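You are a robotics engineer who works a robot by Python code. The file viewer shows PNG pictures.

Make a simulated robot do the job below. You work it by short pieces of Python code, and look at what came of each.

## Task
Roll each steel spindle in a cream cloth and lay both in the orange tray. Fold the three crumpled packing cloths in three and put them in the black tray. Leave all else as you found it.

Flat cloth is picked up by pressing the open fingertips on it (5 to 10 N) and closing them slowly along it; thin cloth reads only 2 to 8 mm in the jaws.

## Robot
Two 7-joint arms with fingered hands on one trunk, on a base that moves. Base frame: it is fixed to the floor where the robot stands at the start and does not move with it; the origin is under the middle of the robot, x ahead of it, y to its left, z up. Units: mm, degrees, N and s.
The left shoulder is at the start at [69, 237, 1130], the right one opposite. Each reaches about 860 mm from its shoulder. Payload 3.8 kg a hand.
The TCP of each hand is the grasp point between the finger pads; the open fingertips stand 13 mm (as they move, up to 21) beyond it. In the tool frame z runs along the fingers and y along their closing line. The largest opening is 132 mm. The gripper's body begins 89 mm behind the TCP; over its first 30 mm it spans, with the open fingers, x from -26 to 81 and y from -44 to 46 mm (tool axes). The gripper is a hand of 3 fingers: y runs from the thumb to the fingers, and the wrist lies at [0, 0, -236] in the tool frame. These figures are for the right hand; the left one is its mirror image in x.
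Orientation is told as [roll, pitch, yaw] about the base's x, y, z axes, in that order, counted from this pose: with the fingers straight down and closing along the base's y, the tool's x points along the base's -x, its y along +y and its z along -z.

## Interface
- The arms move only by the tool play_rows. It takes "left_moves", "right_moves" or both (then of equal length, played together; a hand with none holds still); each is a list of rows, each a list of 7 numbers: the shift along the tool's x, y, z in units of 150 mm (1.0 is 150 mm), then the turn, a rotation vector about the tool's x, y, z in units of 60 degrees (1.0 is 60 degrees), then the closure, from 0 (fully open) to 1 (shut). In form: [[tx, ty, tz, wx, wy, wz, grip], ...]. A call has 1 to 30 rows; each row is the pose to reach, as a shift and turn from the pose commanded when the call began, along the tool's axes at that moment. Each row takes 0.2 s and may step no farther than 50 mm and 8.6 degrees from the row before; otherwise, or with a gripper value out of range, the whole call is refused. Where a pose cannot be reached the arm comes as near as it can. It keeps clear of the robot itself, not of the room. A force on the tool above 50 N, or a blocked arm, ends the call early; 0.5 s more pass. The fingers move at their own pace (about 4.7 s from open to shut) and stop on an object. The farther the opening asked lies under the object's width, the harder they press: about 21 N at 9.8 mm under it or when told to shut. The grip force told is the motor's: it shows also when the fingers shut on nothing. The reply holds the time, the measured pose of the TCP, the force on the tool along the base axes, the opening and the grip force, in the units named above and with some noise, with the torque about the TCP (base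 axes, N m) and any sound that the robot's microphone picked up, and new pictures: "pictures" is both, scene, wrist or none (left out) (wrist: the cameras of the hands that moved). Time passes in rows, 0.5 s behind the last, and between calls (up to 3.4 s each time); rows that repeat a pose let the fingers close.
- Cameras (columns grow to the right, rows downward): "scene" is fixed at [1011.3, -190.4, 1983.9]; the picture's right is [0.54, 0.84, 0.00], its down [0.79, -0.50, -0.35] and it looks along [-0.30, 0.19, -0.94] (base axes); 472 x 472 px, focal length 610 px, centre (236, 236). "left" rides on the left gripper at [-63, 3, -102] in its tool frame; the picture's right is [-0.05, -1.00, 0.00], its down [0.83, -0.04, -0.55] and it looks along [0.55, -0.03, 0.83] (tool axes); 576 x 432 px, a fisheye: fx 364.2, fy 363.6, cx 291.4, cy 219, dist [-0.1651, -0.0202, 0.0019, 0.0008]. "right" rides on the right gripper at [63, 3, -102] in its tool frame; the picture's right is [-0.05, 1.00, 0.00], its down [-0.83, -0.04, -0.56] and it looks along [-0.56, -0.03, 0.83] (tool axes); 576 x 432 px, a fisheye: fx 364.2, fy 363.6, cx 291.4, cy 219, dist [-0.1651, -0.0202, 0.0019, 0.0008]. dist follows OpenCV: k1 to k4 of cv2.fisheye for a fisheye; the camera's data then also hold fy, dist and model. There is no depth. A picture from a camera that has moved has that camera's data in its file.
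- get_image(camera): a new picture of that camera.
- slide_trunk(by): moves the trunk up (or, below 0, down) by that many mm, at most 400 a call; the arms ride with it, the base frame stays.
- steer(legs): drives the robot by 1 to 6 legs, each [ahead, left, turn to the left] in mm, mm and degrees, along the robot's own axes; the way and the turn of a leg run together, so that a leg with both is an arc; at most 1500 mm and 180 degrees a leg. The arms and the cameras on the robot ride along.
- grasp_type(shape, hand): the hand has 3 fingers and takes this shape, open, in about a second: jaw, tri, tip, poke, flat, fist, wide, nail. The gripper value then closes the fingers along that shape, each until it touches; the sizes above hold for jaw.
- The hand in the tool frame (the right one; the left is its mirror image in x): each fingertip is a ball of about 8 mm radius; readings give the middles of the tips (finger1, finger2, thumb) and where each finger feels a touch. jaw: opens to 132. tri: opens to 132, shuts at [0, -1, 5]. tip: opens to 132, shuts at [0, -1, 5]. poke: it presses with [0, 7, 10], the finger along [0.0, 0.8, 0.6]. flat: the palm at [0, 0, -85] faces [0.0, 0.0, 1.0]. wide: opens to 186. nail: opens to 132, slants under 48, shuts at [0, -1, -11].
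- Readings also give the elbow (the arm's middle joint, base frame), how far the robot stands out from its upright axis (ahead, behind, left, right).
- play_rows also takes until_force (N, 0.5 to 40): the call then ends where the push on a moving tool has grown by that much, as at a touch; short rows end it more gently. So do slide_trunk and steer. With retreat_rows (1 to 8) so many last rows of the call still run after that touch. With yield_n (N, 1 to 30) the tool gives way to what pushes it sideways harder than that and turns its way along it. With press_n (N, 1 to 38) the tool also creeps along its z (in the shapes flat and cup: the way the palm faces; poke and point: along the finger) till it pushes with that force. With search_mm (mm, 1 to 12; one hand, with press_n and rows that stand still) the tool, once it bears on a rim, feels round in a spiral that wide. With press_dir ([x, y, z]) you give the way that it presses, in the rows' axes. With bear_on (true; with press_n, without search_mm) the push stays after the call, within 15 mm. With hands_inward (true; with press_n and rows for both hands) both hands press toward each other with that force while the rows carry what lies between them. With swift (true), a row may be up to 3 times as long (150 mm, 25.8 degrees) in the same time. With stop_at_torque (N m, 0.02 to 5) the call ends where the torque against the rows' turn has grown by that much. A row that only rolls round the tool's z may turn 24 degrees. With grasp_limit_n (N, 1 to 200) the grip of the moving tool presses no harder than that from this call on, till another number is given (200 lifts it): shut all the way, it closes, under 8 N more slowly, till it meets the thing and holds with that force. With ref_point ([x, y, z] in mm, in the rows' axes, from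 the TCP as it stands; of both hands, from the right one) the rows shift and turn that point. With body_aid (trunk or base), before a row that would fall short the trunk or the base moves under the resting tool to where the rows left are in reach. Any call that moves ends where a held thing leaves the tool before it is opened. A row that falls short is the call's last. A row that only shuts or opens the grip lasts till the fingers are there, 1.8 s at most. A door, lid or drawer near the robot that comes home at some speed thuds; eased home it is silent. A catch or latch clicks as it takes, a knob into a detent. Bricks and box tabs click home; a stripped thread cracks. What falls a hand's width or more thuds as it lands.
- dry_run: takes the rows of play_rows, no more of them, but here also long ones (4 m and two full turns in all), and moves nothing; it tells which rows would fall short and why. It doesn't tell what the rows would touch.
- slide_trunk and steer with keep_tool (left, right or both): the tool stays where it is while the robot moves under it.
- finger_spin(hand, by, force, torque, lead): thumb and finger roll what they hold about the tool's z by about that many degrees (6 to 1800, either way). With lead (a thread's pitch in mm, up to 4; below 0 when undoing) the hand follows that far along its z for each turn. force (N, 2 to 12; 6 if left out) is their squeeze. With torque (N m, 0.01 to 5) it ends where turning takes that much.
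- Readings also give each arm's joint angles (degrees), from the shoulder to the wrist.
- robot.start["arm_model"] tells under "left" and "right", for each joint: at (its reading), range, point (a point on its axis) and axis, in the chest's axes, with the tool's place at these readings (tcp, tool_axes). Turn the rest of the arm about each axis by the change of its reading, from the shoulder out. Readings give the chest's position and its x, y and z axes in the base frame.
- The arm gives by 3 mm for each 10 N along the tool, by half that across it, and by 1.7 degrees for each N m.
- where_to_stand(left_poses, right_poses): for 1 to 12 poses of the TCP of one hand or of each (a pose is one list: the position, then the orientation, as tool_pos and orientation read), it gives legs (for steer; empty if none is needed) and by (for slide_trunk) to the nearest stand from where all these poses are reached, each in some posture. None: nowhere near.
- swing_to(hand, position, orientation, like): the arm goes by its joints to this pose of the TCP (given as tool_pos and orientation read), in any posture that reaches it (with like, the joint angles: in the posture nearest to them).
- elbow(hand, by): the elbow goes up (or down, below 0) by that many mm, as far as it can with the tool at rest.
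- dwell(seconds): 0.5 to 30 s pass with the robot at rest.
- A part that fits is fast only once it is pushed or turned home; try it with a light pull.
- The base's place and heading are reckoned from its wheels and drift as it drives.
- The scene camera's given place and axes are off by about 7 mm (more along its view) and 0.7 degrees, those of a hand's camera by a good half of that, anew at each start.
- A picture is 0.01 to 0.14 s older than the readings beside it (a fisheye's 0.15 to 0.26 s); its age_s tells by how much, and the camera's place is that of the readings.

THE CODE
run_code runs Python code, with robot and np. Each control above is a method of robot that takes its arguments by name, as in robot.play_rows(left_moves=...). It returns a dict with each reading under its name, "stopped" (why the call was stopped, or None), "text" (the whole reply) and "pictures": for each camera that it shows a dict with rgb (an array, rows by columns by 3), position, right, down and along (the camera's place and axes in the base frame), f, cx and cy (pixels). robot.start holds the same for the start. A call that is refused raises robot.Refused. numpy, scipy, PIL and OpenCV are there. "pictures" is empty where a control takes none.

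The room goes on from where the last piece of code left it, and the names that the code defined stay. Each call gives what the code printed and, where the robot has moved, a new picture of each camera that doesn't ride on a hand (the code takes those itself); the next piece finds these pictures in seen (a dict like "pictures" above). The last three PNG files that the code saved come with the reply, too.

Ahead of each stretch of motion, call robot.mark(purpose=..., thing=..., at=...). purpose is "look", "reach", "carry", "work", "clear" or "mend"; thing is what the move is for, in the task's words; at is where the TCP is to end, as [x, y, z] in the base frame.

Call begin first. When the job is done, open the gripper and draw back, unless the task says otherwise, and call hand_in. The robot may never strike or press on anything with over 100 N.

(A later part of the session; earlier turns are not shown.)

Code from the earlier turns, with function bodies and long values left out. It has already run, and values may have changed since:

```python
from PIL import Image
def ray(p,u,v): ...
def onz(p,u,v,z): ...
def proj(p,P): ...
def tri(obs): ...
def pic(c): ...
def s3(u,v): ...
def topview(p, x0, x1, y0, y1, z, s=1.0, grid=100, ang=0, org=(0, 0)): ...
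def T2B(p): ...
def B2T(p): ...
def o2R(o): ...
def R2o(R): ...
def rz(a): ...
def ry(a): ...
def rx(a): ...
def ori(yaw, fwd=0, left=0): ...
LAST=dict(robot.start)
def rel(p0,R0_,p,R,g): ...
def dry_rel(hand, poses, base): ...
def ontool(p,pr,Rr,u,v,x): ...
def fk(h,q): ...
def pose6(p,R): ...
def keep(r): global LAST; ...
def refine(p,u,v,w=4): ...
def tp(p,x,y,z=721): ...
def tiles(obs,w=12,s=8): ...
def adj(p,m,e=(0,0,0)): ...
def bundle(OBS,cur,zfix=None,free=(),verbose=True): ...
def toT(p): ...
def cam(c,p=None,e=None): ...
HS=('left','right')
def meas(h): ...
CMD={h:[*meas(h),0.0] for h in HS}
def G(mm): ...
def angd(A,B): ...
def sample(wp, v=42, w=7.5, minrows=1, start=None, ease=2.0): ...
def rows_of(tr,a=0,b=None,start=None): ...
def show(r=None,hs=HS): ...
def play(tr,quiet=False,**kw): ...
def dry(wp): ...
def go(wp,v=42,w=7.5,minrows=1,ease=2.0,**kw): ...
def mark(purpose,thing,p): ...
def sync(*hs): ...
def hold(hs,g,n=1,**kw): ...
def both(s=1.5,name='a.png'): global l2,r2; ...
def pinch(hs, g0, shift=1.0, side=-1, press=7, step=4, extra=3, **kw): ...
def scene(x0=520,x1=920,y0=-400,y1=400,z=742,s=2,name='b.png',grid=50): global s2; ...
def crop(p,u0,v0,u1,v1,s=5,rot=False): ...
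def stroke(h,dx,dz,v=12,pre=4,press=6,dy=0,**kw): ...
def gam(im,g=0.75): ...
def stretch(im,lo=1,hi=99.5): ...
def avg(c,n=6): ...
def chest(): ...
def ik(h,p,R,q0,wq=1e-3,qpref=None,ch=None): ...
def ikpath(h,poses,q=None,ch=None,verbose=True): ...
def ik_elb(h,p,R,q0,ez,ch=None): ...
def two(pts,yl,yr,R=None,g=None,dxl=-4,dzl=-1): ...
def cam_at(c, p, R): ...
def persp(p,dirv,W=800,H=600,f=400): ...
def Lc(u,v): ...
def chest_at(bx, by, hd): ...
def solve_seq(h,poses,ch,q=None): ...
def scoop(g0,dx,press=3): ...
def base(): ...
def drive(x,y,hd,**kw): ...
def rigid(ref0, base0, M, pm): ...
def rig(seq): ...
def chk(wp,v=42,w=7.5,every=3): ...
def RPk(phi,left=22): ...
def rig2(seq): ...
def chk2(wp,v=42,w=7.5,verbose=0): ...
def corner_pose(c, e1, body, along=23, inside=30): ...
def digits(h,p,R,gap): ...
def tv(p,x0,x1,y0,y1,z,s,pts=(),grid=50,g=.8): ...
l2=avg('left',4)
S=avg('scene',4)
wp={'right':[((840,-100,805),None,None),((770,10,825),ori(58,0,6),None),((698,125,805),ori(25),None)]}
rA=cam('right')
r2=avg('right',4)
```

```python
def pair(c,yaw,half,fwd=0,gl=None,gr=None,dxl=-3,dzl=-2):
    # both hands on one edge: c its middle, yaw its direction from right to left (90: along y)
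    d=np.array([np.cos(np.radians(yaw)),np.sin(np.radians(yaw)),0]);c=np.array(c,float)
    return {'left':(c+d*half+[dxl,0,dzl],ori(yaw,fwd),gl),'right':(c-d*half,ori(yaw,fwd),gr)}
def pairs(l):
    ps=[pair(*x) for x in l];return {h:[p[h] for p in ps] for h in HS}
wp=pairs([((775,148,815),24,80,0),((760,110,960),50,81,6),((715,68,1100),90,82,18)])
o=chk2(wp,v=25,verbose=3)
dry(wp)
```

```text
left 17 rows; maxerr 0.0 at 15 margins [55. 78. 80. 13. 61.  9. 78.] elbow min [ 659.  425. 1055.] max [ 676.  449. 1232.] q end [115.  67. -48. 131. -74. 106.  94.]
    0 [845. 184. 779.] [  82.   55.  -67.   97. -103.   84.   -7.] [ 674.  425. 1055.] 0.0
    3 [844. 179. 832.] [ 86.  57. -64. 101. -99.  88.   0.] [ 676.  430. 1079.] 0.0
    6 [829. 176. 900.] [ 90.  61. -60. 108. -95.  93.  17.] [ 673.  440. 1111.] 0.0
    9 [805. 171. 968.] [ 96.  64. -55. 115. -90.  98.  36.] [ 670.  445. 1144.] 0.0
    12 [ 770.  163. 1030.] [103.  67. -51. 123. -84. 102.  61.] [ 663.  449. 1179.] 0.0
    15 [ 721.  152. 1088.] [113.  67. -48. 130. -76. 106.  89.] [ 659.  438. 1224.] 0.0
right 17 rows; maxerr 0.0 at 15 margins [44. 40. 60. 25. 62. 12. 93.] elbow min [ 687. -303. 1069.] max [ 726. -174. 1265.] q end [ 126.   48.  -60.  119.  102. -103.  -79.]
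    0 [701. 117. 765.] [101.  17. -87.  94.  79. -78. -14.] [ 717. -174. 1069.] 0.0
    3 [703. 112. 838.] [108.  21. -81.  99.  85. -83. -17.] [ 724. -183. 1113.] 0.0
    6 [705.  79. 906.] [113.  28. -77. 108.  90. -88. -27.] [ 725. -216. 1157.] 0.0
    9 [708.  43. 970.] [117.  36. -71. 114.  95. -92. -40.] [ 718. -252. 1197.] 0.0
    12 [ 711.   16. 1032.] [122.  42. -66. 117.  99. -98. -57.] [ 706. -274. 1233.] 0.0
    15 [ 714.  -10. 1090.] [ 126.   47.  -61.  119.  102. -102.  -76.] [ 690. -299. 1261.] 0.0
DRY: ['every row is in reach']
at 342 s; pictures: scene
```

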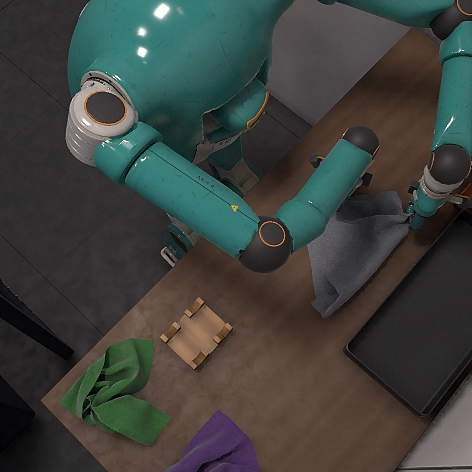

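```python
mark('work','gray packing cloth (spread it)',(715,-14,1100))
go(wp,v=[16,28,28],ease=3)
both()
S=avg('scene',4)
stretch(Image.fromarray(S['rgb'][0:330,170:472]).resize((1057,1155),Image.LANCZOS),.5,99.7).save('b.png')
```

```text
t 345.7 stopped: None
 left: p [ 711.8  151.2 1095.2] cmd err [-0.2  1.2 -2.8] 0.5deg F [ 0.1 -0.4 -0.6] gap 7.3 grip 21.3 elbow [ 644.  444. 1250.] q [119.7, 70.2, -54.3, 131.7, -73.4, 101.2, 92.0]
 right: p [ 716.1  -14.5 1097.7] cmd err [ 1.1 -0.5 -2.3] 0.5deg F [-0.4  0.7 -1. ] gap 6.6 grip 20.8 elbow [ 680. -307. 1279.] q [129.6, 49.5, -64.1, 119.3, 103.3, -99.2, -80.4]
 > left joints allow a turn about the tool's z of: [260.0, -80.0]
 > right joints allow a turn about the tool's z of: [260.0, -90.0]
at 347 s; pictures: scene, a.png, b.png
```

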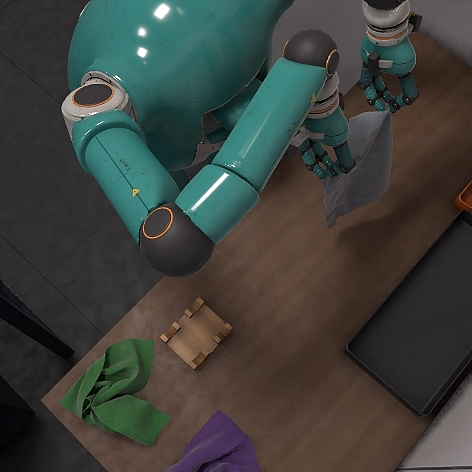

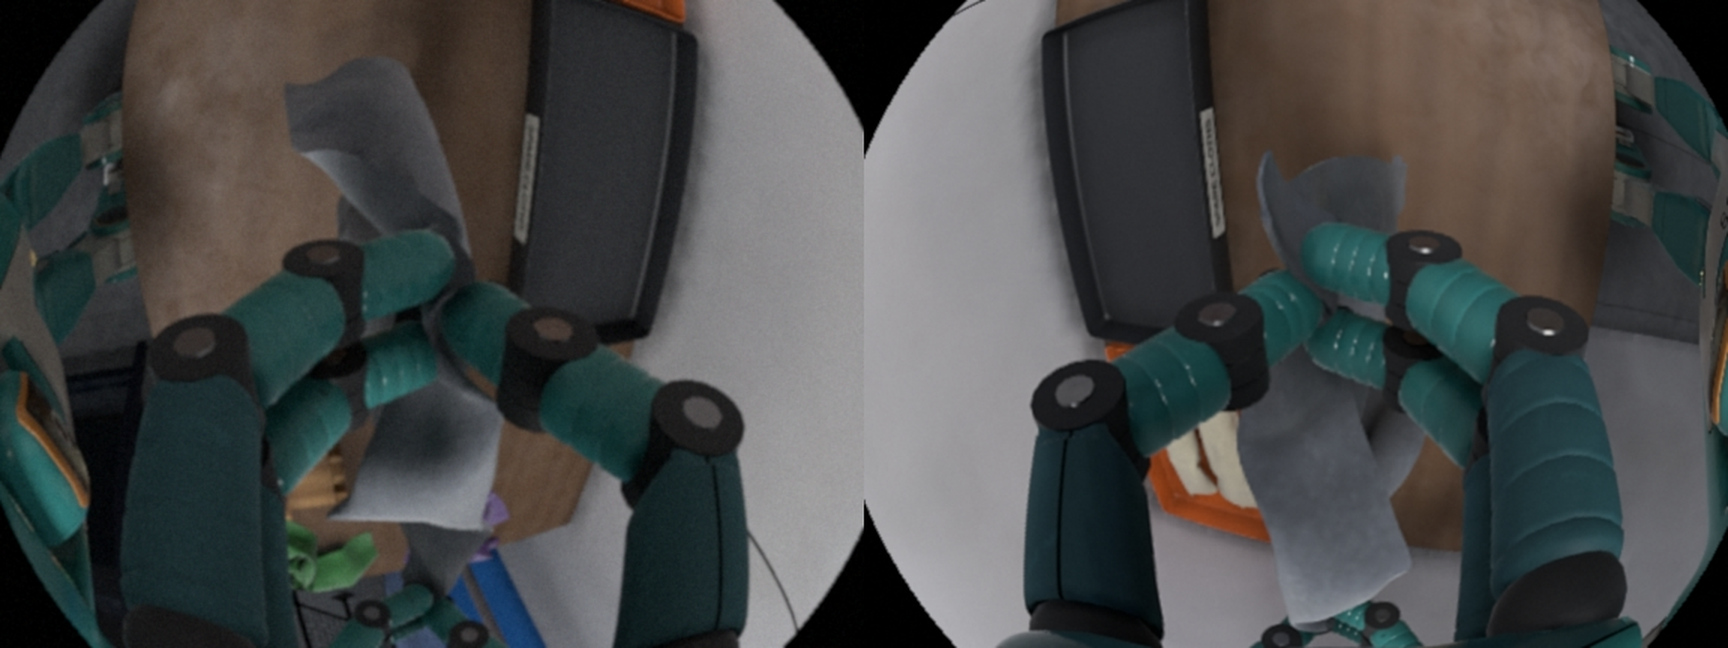

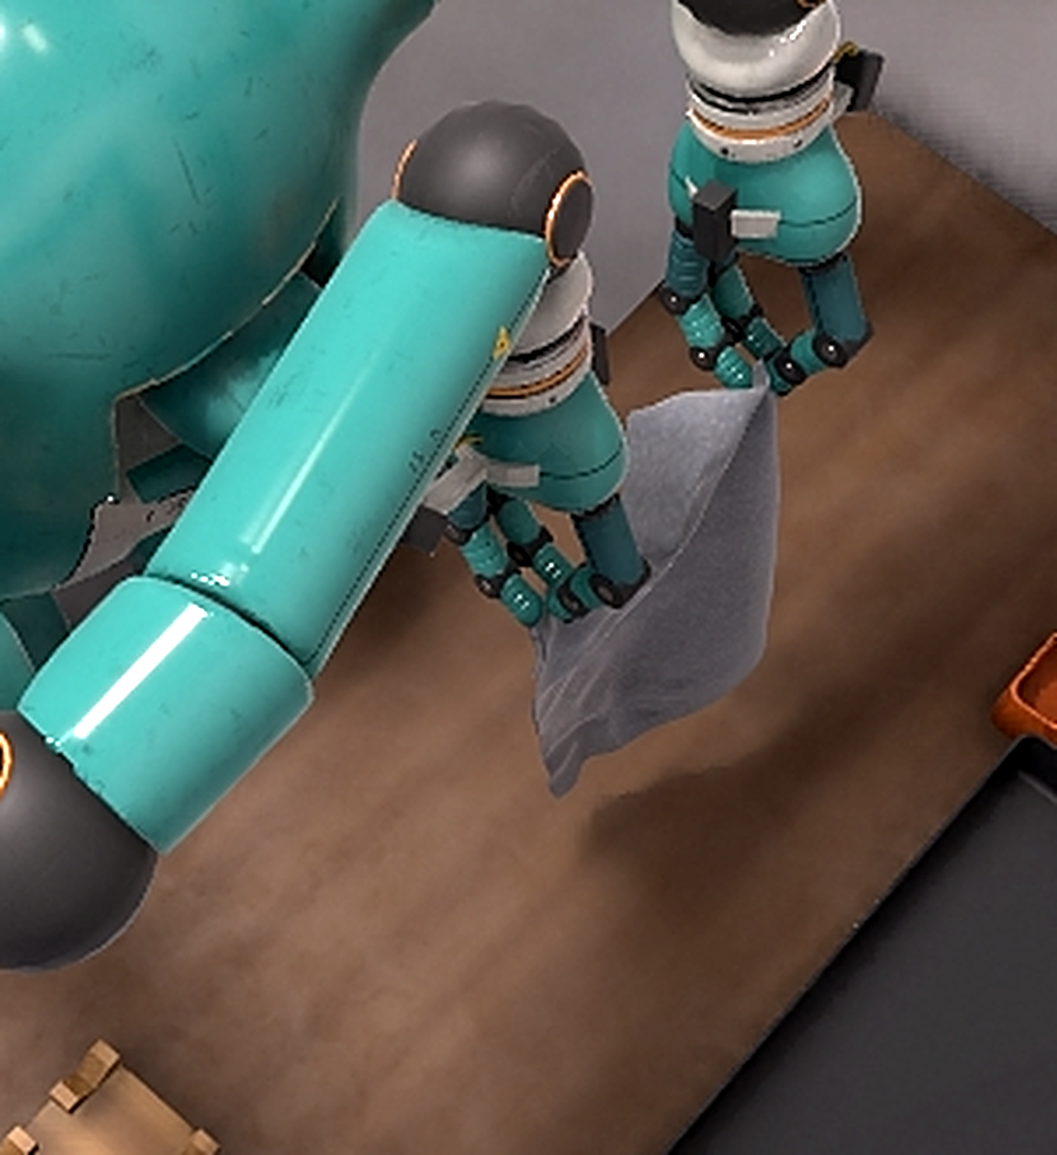

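```python
wp=pairs([((715,68,1100),90,95,18)])
go(wp,v=2.5,ease=0,until_force=1.8)
print('spacing',np.linalg.norm(meas('left')[0]-meas('right')[0]).round(1))
both()
S=avg('scene',4)
stretch(Image.fromarray(S['rgb'][40:280,260:460]).resize((1000,1200),Image.LANCZOS),.5,99.7).save('b.png')
```

```text
t 350.3 stopped: stopped in row 6 (right hand): the force on the tool changed by as much as was asked; the commanded pose now lies on the row's line, as far along as the tool got
 left: p [ 712.   162.4 1094.9] cmd err [0. 0. 0.] 0.0deg F [ 0.3 -1.7 -0.3] gap 7.3 grip 21.4 elbow [ 637.  454. 1248.] q [118.8, 72.4, -53.4, 132.3, -73.0, 101.2, 90.4]
 right: p [ 716.3  -25.7 1097.7] cmd err [0. 0. 0.] 0.0deg F [-0.6  1.8 -0.4] gap 6.6 grip 20.8 elbow [ 677. -318. 1277.] q [128.9, 51.5, -63.3, 120.8, 103.5, -99.4, -81.0]
 > left joints allow a turn about the tool's z of: [260.0, -80.0]
 > right joints allow a turn about the tool's z of: [260.0, -90.0]
 > stopped in row 6 (right hand): the force on the tool changed by as much as was asked; the commanded pose now lies on the row's line, as far along as the tool got
spacing 188.2
at 351 s; pictures: scene, a.png, b.png
```

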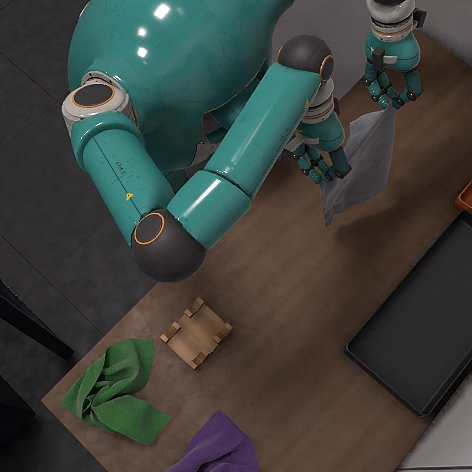

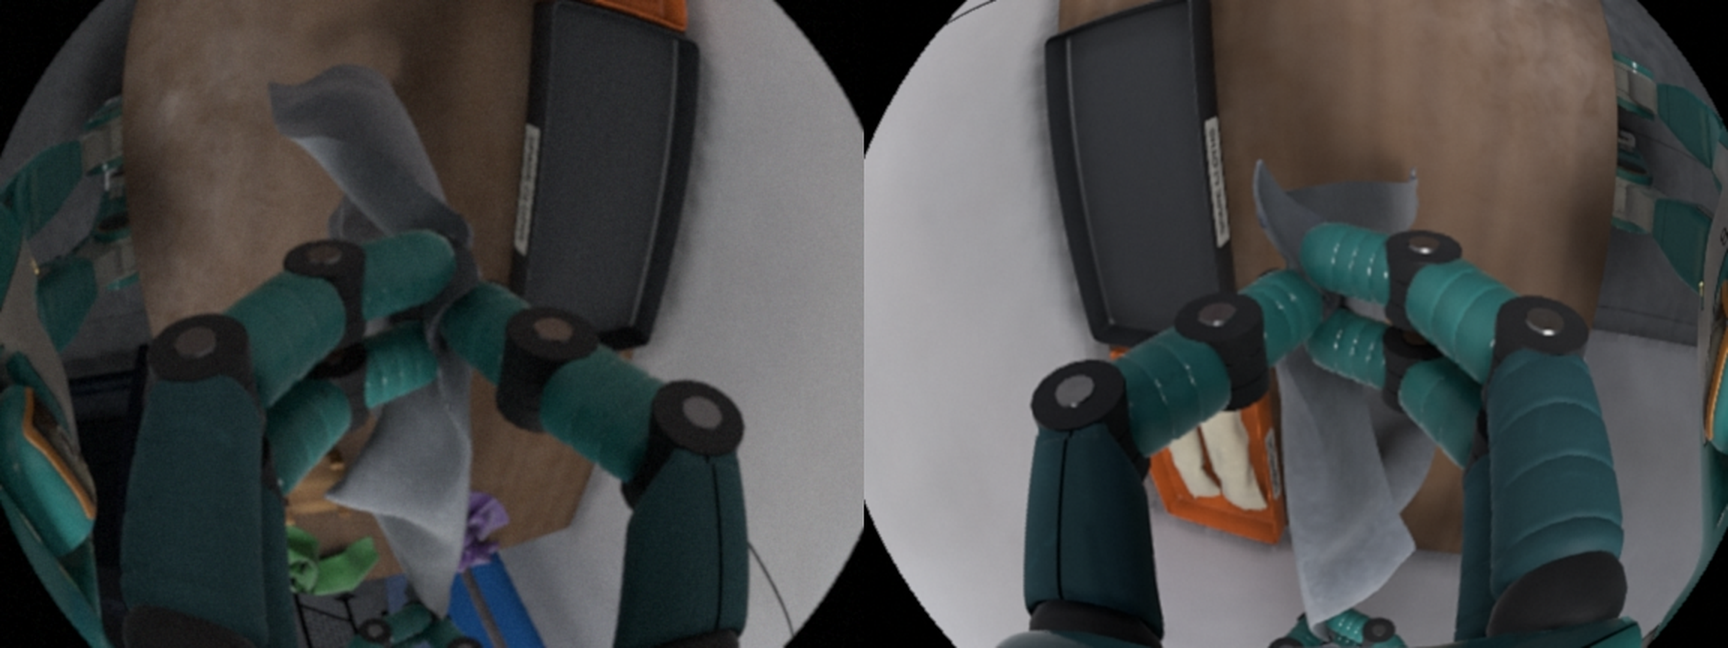

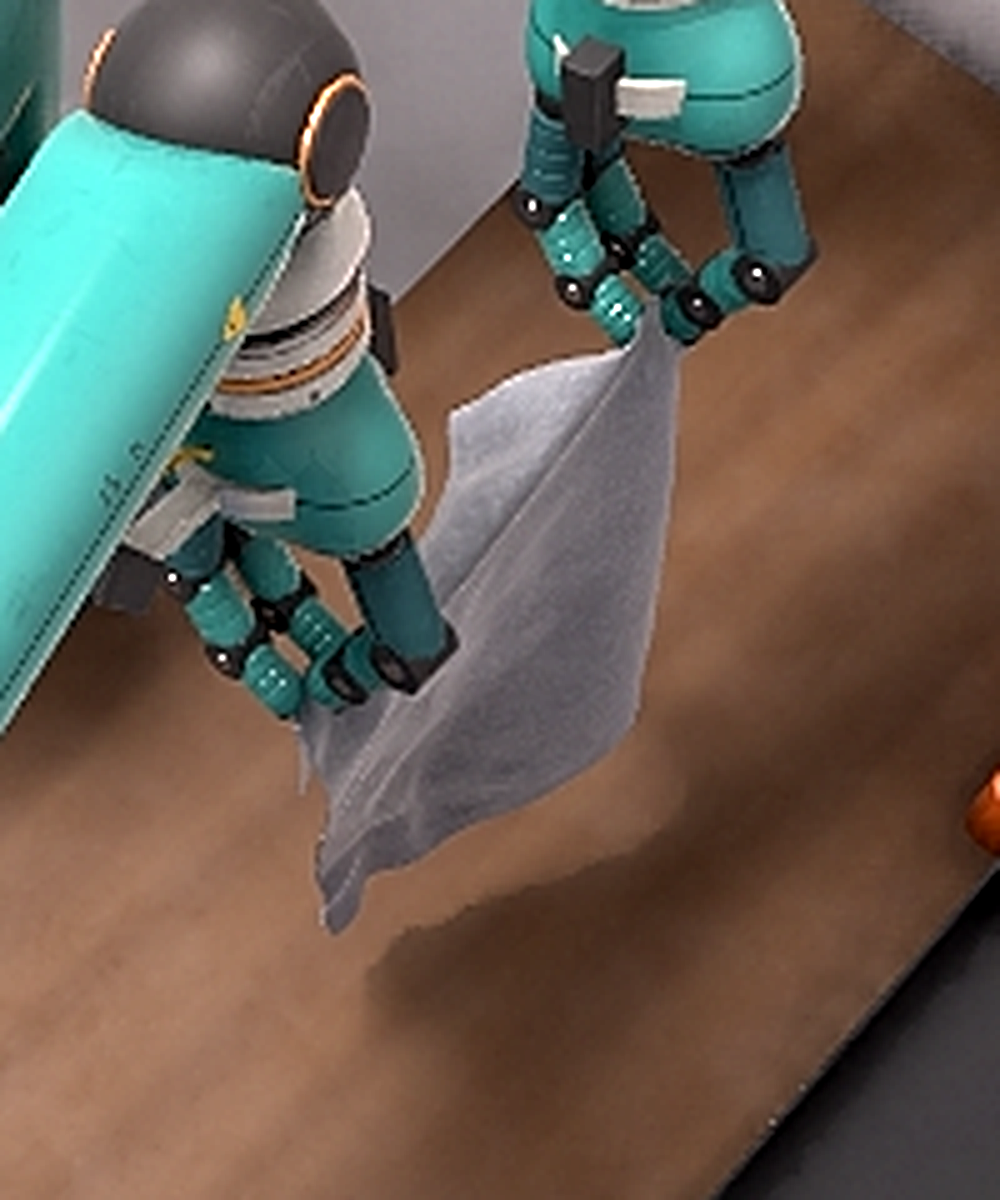

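```python
print(tri([(S,327,227),(r2,367,115)]))
print(tri([(l2,180,56),(r2,(1428-864)/1.5,445/1.5)]), tri([(l2,(335)/1.5,205/1.5),(r2,367,115)]))
wp=pairs([((655,68,1050),90,92,6),((655,68,1022),90,92,4),((760,68,935),90,92,0),((868,68,838),90,92,0)])
o=chk2(wp,v=25)
dry(wp)
```

```text
(array([730.5,  39.3, 775.3]), [0.3, 0.3])
(array([685. , 199.8, 913.2]), [6.6, 6.6]) (array([737. ,  54.2, 725.7]), [1.0, 1.0])
left 17 rows; maxerr 0.0 at 15 margins [51. 75. 74.  4. 70. 14. 75.] elbow min [ 636.  404. 1105.] max [ 695.  458. 1248.] q end [ 94.  54. -73.  94. -94.  84.  61.]
right 17 rows; maxerr 0.0 at 15 margins [41. 60. 67. 16. 53. 16. 58.] elbow min [ 678. -323. 1115.] max [ 720. -281. 1277.] q end [ 103.   37.  -80.   82.   89.  -82. -114.]
DRY: ['every row is in reach']
at 351 s; pictures: scene
```

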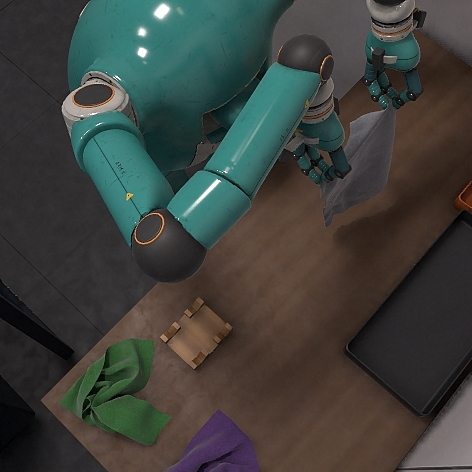

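```python
for uv in ((325,318),(331.5,177),(304,234),(313,289)): print(uv,onz(S,*uv,745).round(0))
for z in (775,790,805,820): print(z,onz(S,327,227,z).round(0),onz(S,387,186,z).round(0),onz(r2,367,115,z).round(0),onz(l2,180,56,z).round(0),onz(l2,223,137,z).round(0))
l2=avg('left',4);r2=avg('right',4)
gam(Image.fromarray(np.hstack([l2['rgb'][0:432,130:400],r2['rgb'][0:432,190:460]])).resize((1350,1080),Image.LANCZOS),.6).save('a.png')
```

```text
(325, 318) [ 853. -107.  745.]
(331.5, 177) [655. 152. 745.]
(304, 234) [699.   5. 745.]
(313, 289) [794. -76. 745.]
775 [731.  40. 775.] [765. 203. 775.] [730.  39. 775.] [679. 185. 775.] [731.  72. 775.]
790 [733.  34. 790.] [767. 195. 790.] [729.  35. 790.] [679. 187. 790.] [729.  78. 790.]
805 [735.  28. 805.] [769. 187. 805.] [727.  30. 805.] [679. 188. 805.] [727.  84. 805.]
820 [738.  22. 820.] [771. 179. 820.] [725.  25. 820.] [679. 190. 820.] [725.  89. 820.]
at 351 s; pictures: a.png
```

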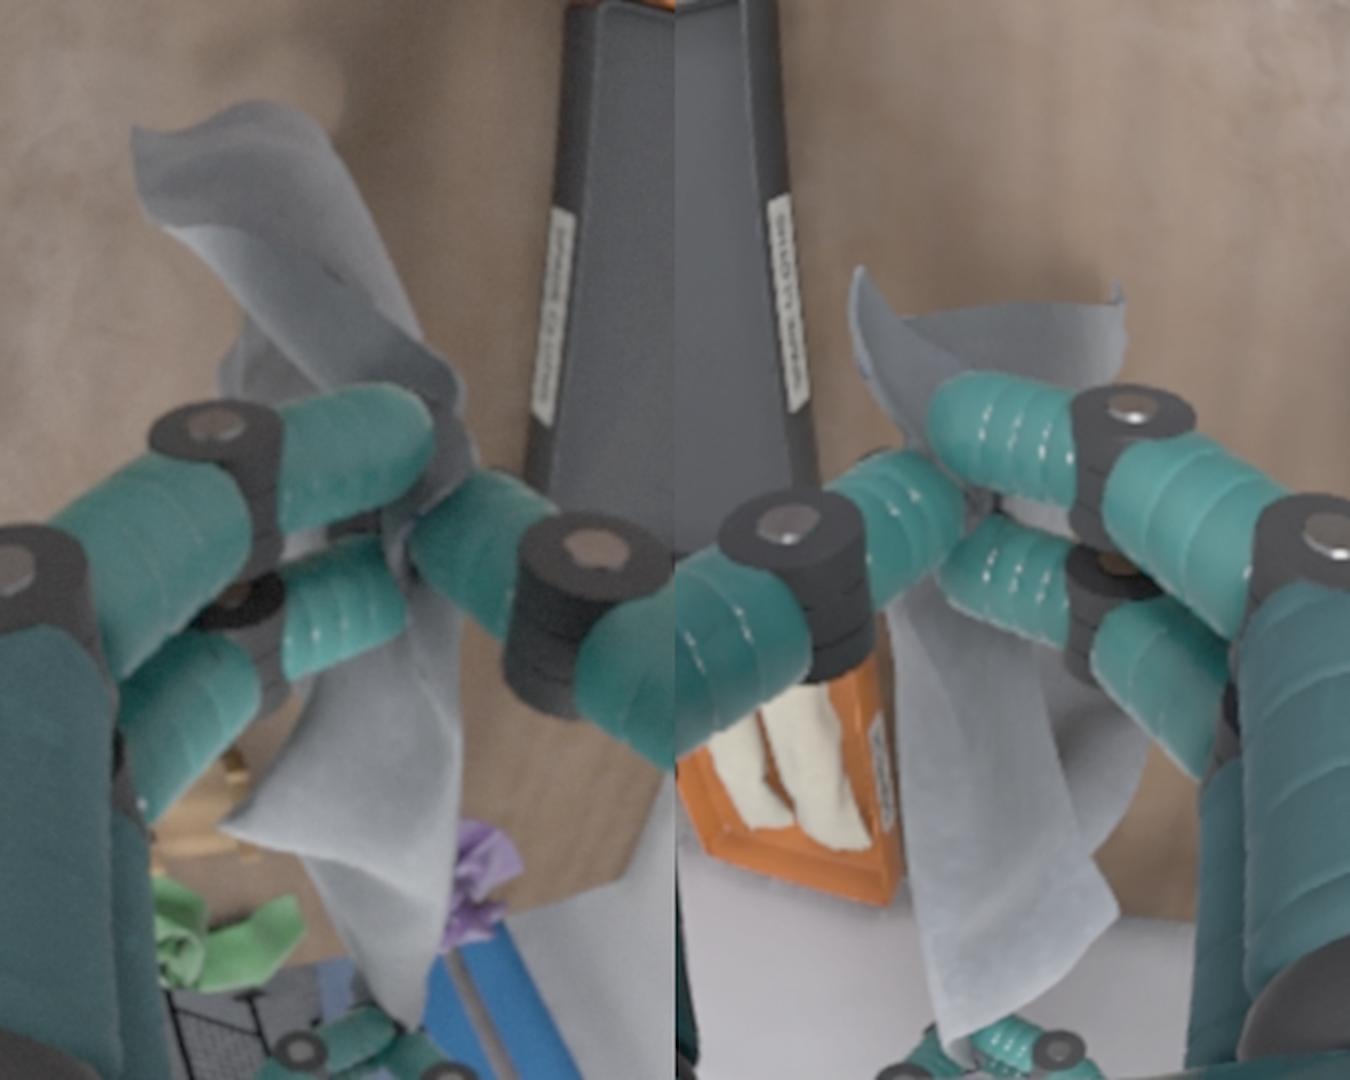

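```python
mark('work','gray packing cloth (lay it flat)',(872,-24,850))
wp=pairs([((660,68,1078),90,92,8),((668,68,1040),90,92,5),((770,68,940),90,92,0),((872,68,850),90,92,0)])
o=chk2(wp,v=22)
go(wp,v=[20,16,22,22],ease=3)
both()
scene(540,940,-200,350,z=742,s=2.6)
```

```text
left 19 rows; maxerr 0.0 at 17 margins [50. 75. 75.  8. 71. 14. 75.] elbow min [ 636.  403. 1110.] max [ 696.  456. 1252.] q end [ 95.  54. -72.  93. -93.  85.  60.]
right 19 rows; maxerr 0.0 at 17 margins [41. 60. 68. 19. 51. 16. 57.] elbow min [ 677. -323. 1121.] max [ 721. -280. 1279.] q end [ 104.   37.  -79.   81.   90.  -83. -115.]
t 355.6 stopped: None
 left: p [868.8 161.2 848.5] cmd err [-0.2  1.2  0.5] 0.2deg F [-0.  -0.8 -0.3] gap 7.0 grip 20.9 elbow [ 695.  404. 1106.] q [93.9, 54.1, -70.6, 92.9, -94.0, 86.1, 60.2]
 right: p [872.4 -23.  850.6] cmd err [0.4 1.  0.6] 0.3deg F [-0.   1.   0.2] gap 6.6 grip 20.4 elbow [ 720. -279. 1117.] q [103.1, 37.0, -77.5, 80.9, 88.6, -84.1, -115.2]
 > left joints allow a turn about the tool's z of: [230.0, -110.0]
 > right joints allow a turn about the tool's z of: [280.0, -50.0]
at 356 s; pictures: scene, a.png, b.png
```

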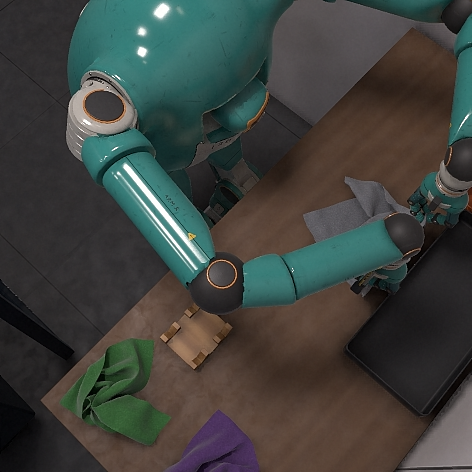

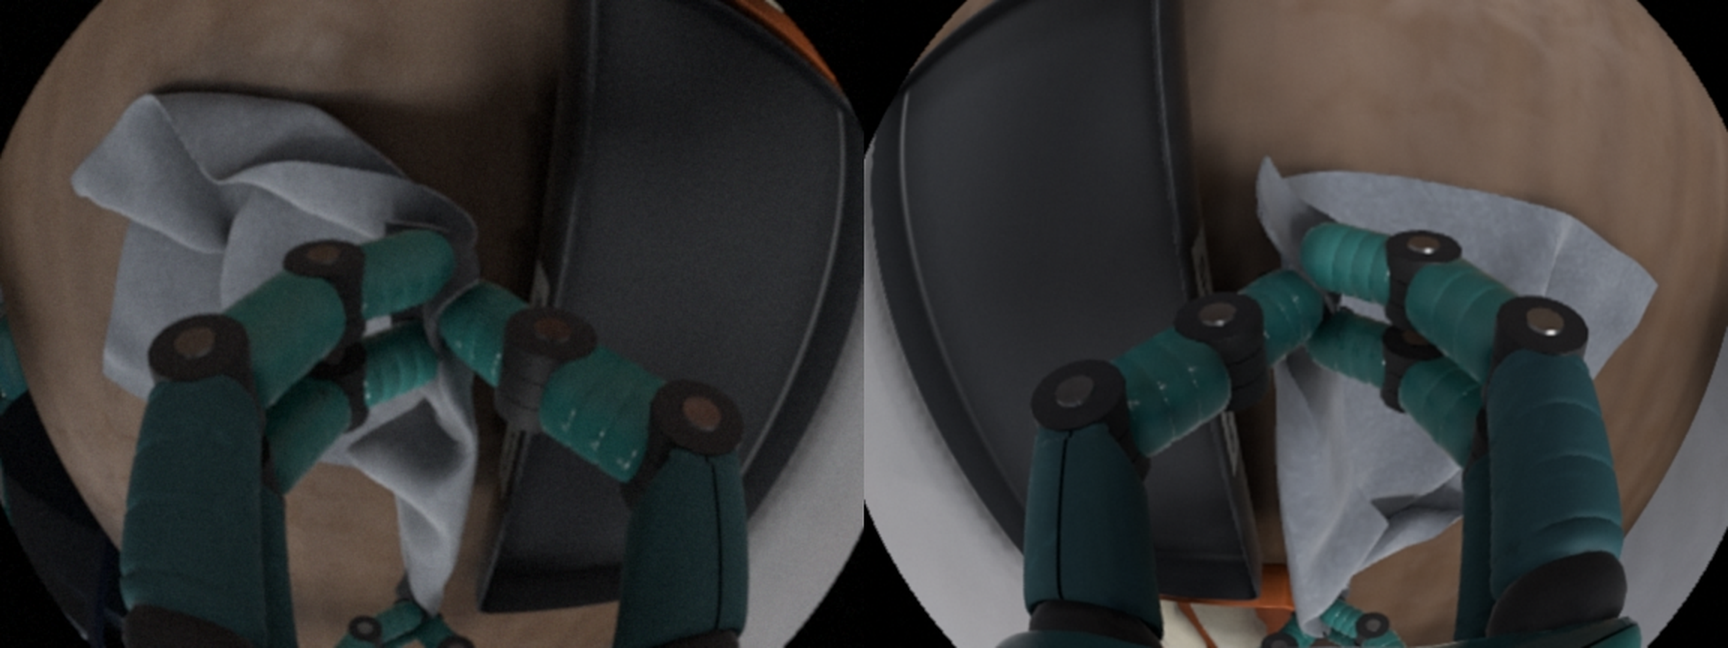

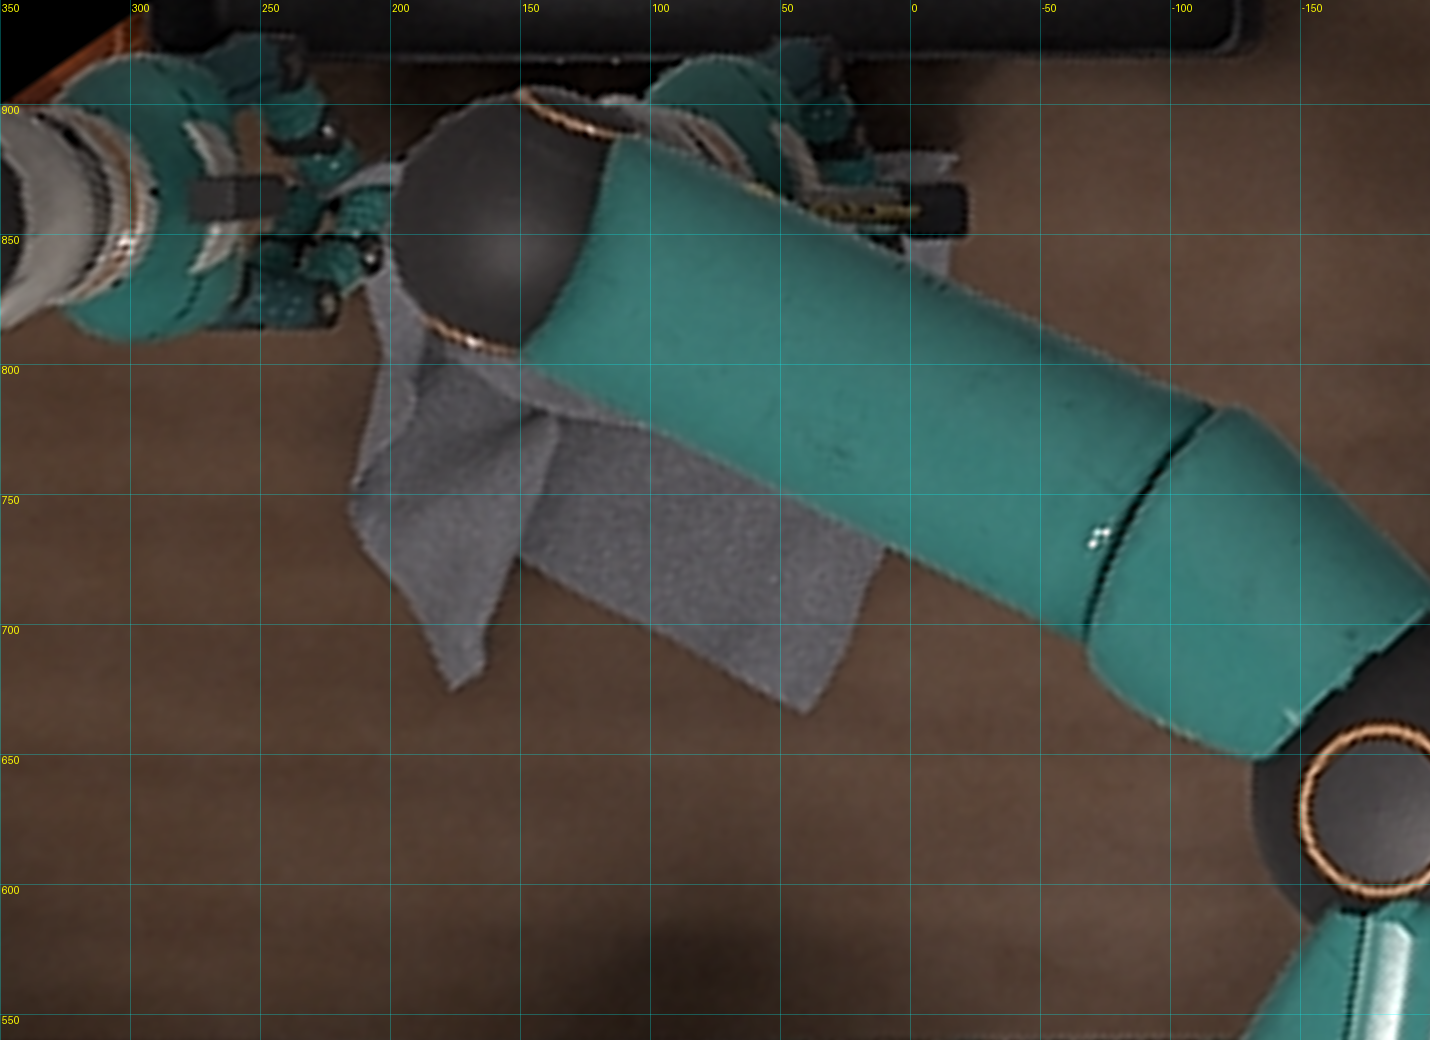

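```python
l2=avg('left',8);r2=avg('right',8)
print(tri([(l2,347/1.5,452/1.5),(r2,(1388-864)/1.5,518/1.5)]))
stretch(Image.fromarray(l2['rgb'][40:432,20:380]).resize((1260,1372),Image.LANCZOS),.5,99.7).save('a.png')
stretch(Image.fromarray(r2['rgb'][80:432,220:560]).resize((1190,1232),Image.LANCZOS),.5,99.7).save('b.png')
```

```text
(array([843.5,  95.1, 826.6]), [1.3, 1.3])
at 356 s; pictures: a.png, b.png
```

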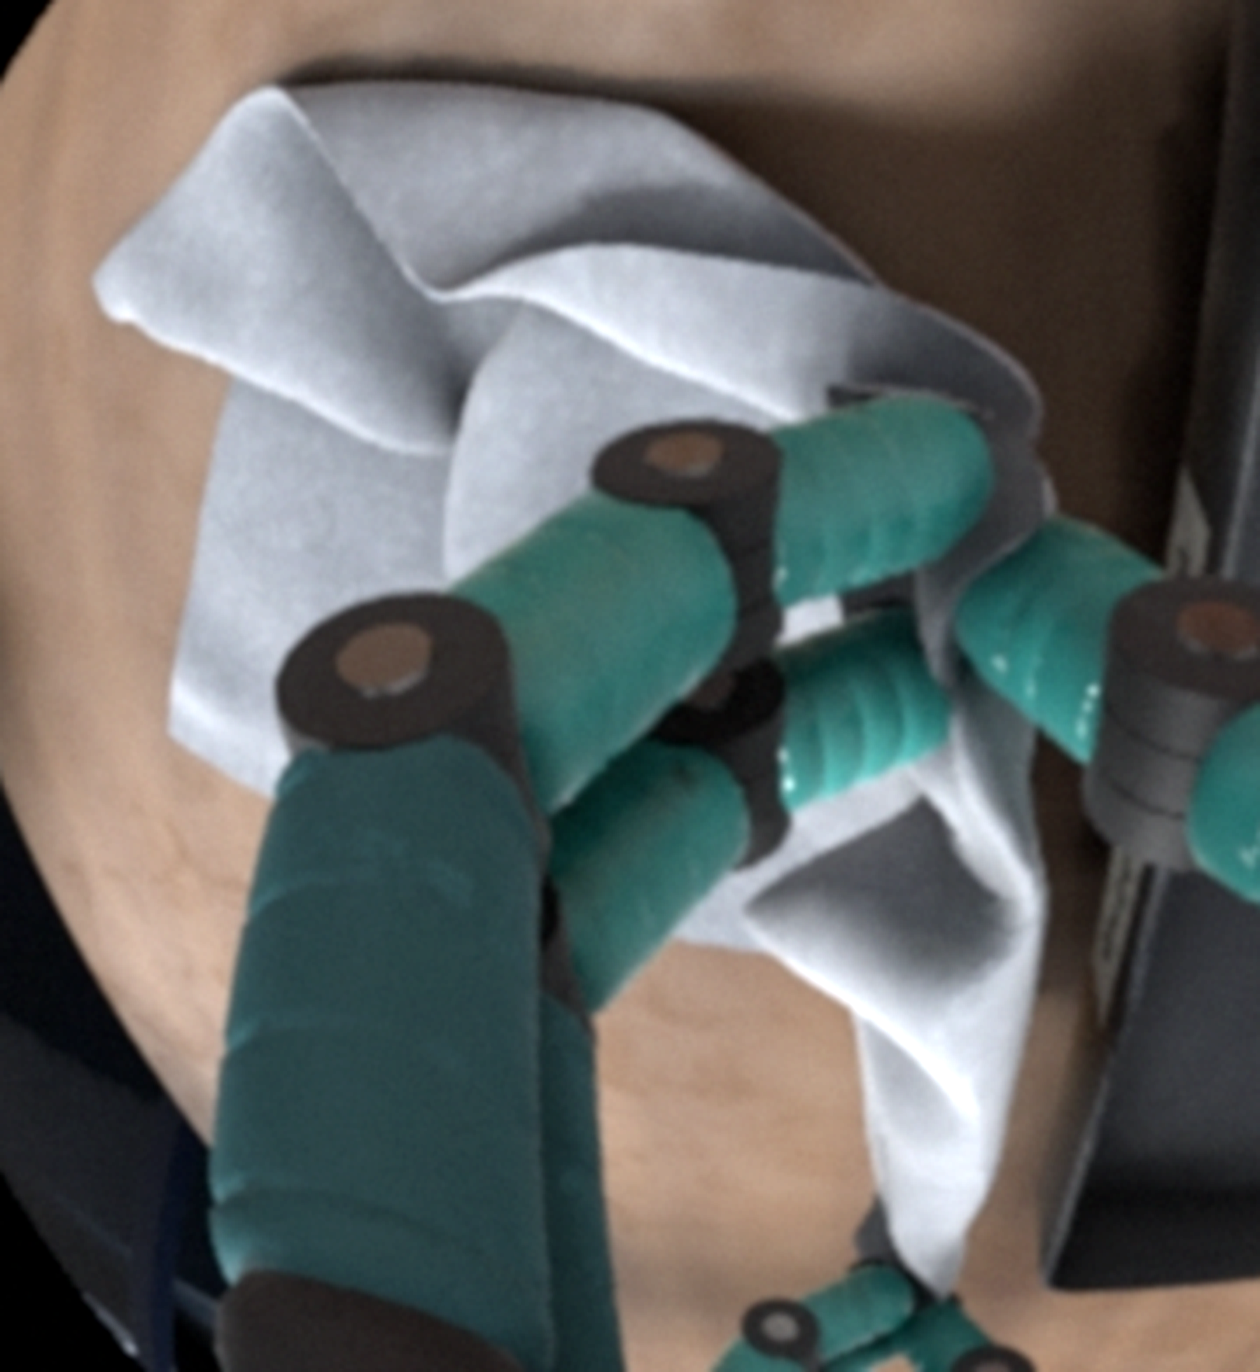

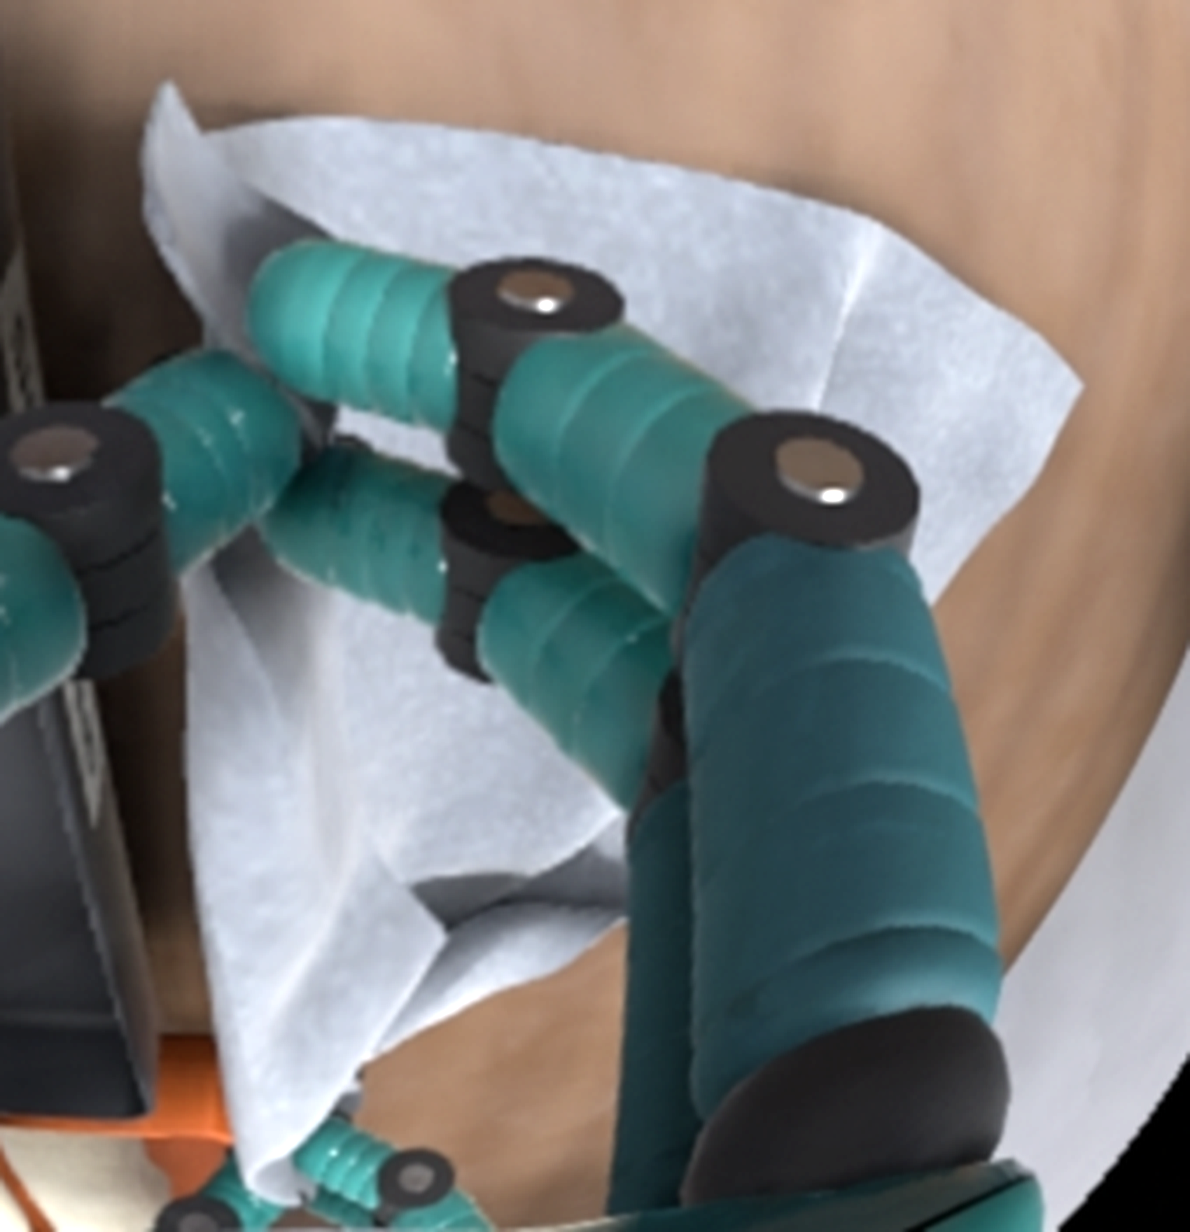

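```python
mark('mend','gray packing cloth (take the left corner anew)',(850,290,765))
wp=pairs([((866,130,800),90,91,0),((856,200,768),90,90,0)])
o=chk2(wp,v=22)
go(wp,v=20,ease=2,quiet=True)
hold('left',G(50),6,quiet=True)
go({'left':[(CMD['left'][0]+[0,8,55],None,None)]},v=16)
both()
scene(600,940,0,420,z=742,s=3)
```

```text
left 9 rows; maxerr 0.0 at 7 margins [ 77.  78.  74.  49.  67.  30. 112.] elbow min [ 637.  407. 1086.] max [ 693.  479. 1103.] q end [ 81.  68. -73.  95. -97.  74.  47.]
right 9 rows; maxerr 0.0 at 7 margins [67. 34. 66. 54. 76. 31. 57.] elbow min [ 710. -273. 1067.] max [ 723. -144. 1113.] q end [ 102.   11.  -81.   56.   84.  -78. -114.]
t 361.9 stopped: None
 left: p [852.  298.5 821.1] cmd err [-1.   0.5  0.1] 0.2deg F [ 0.1 -0.4 -0.5] gap 49.3 grip 0.1 elbow [ 629.  490. 1114.] q [84.8, 72.2, -70.2, 98.2, -92.8, 79.2, 46.7]
 > left joints allow a turn about the tool's z of: [210.0, -120.0]
at 362 s; pictures: scene, a.png, b.png
```

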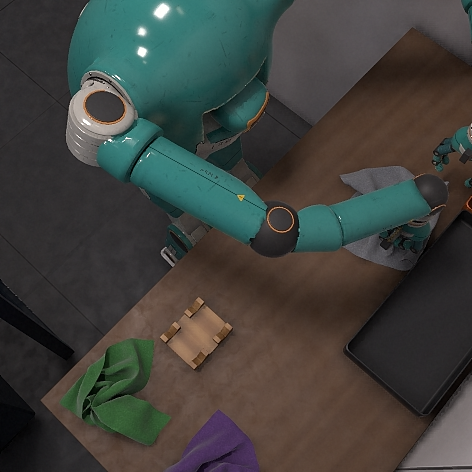

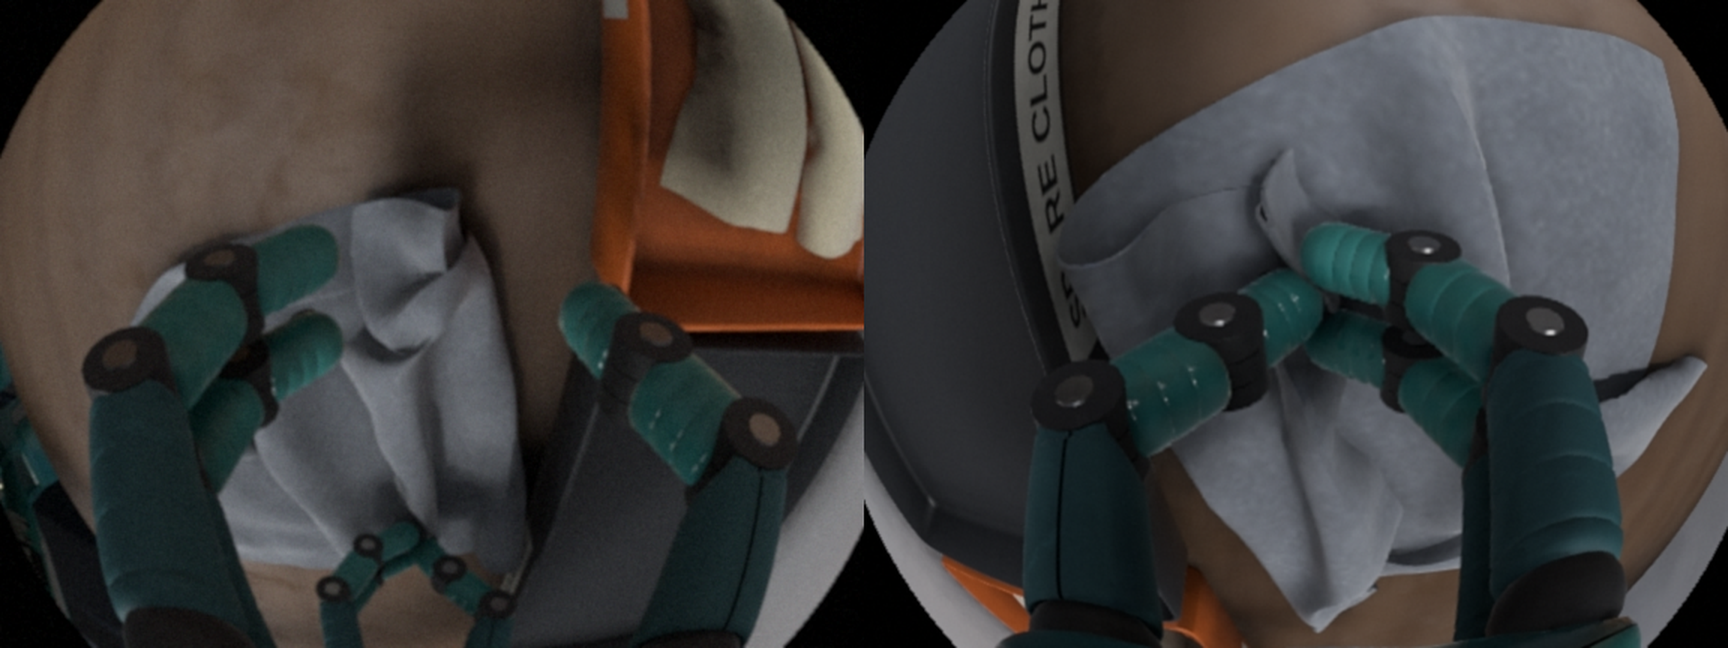

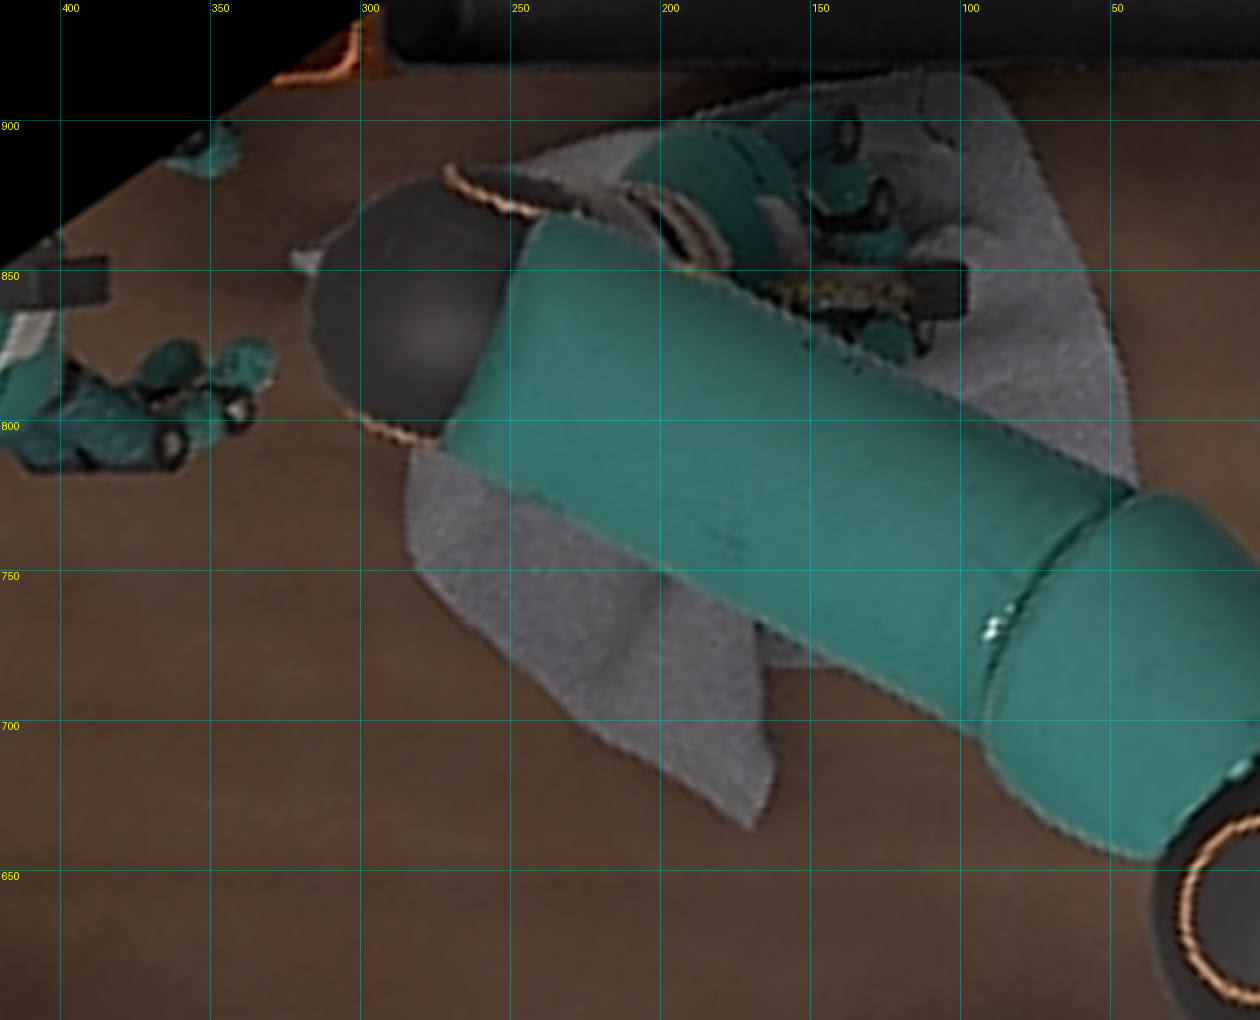

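```python
l2=avg('left',8);r2=avg('right',8)
stretch(Image.fromarray(l2['rgb'][100:400,70:380]).resize((1395,1350),Image.LANCZOS),.5,99.7).save('a.png')
stretch(Image.fromarray(r2['rgb'][220:432,180:520]).resize((1530,954),Image.LANCZOS),.5,99.7).save('b.png')
```

```text
at 362 s; pictures: a.png, b.png
```

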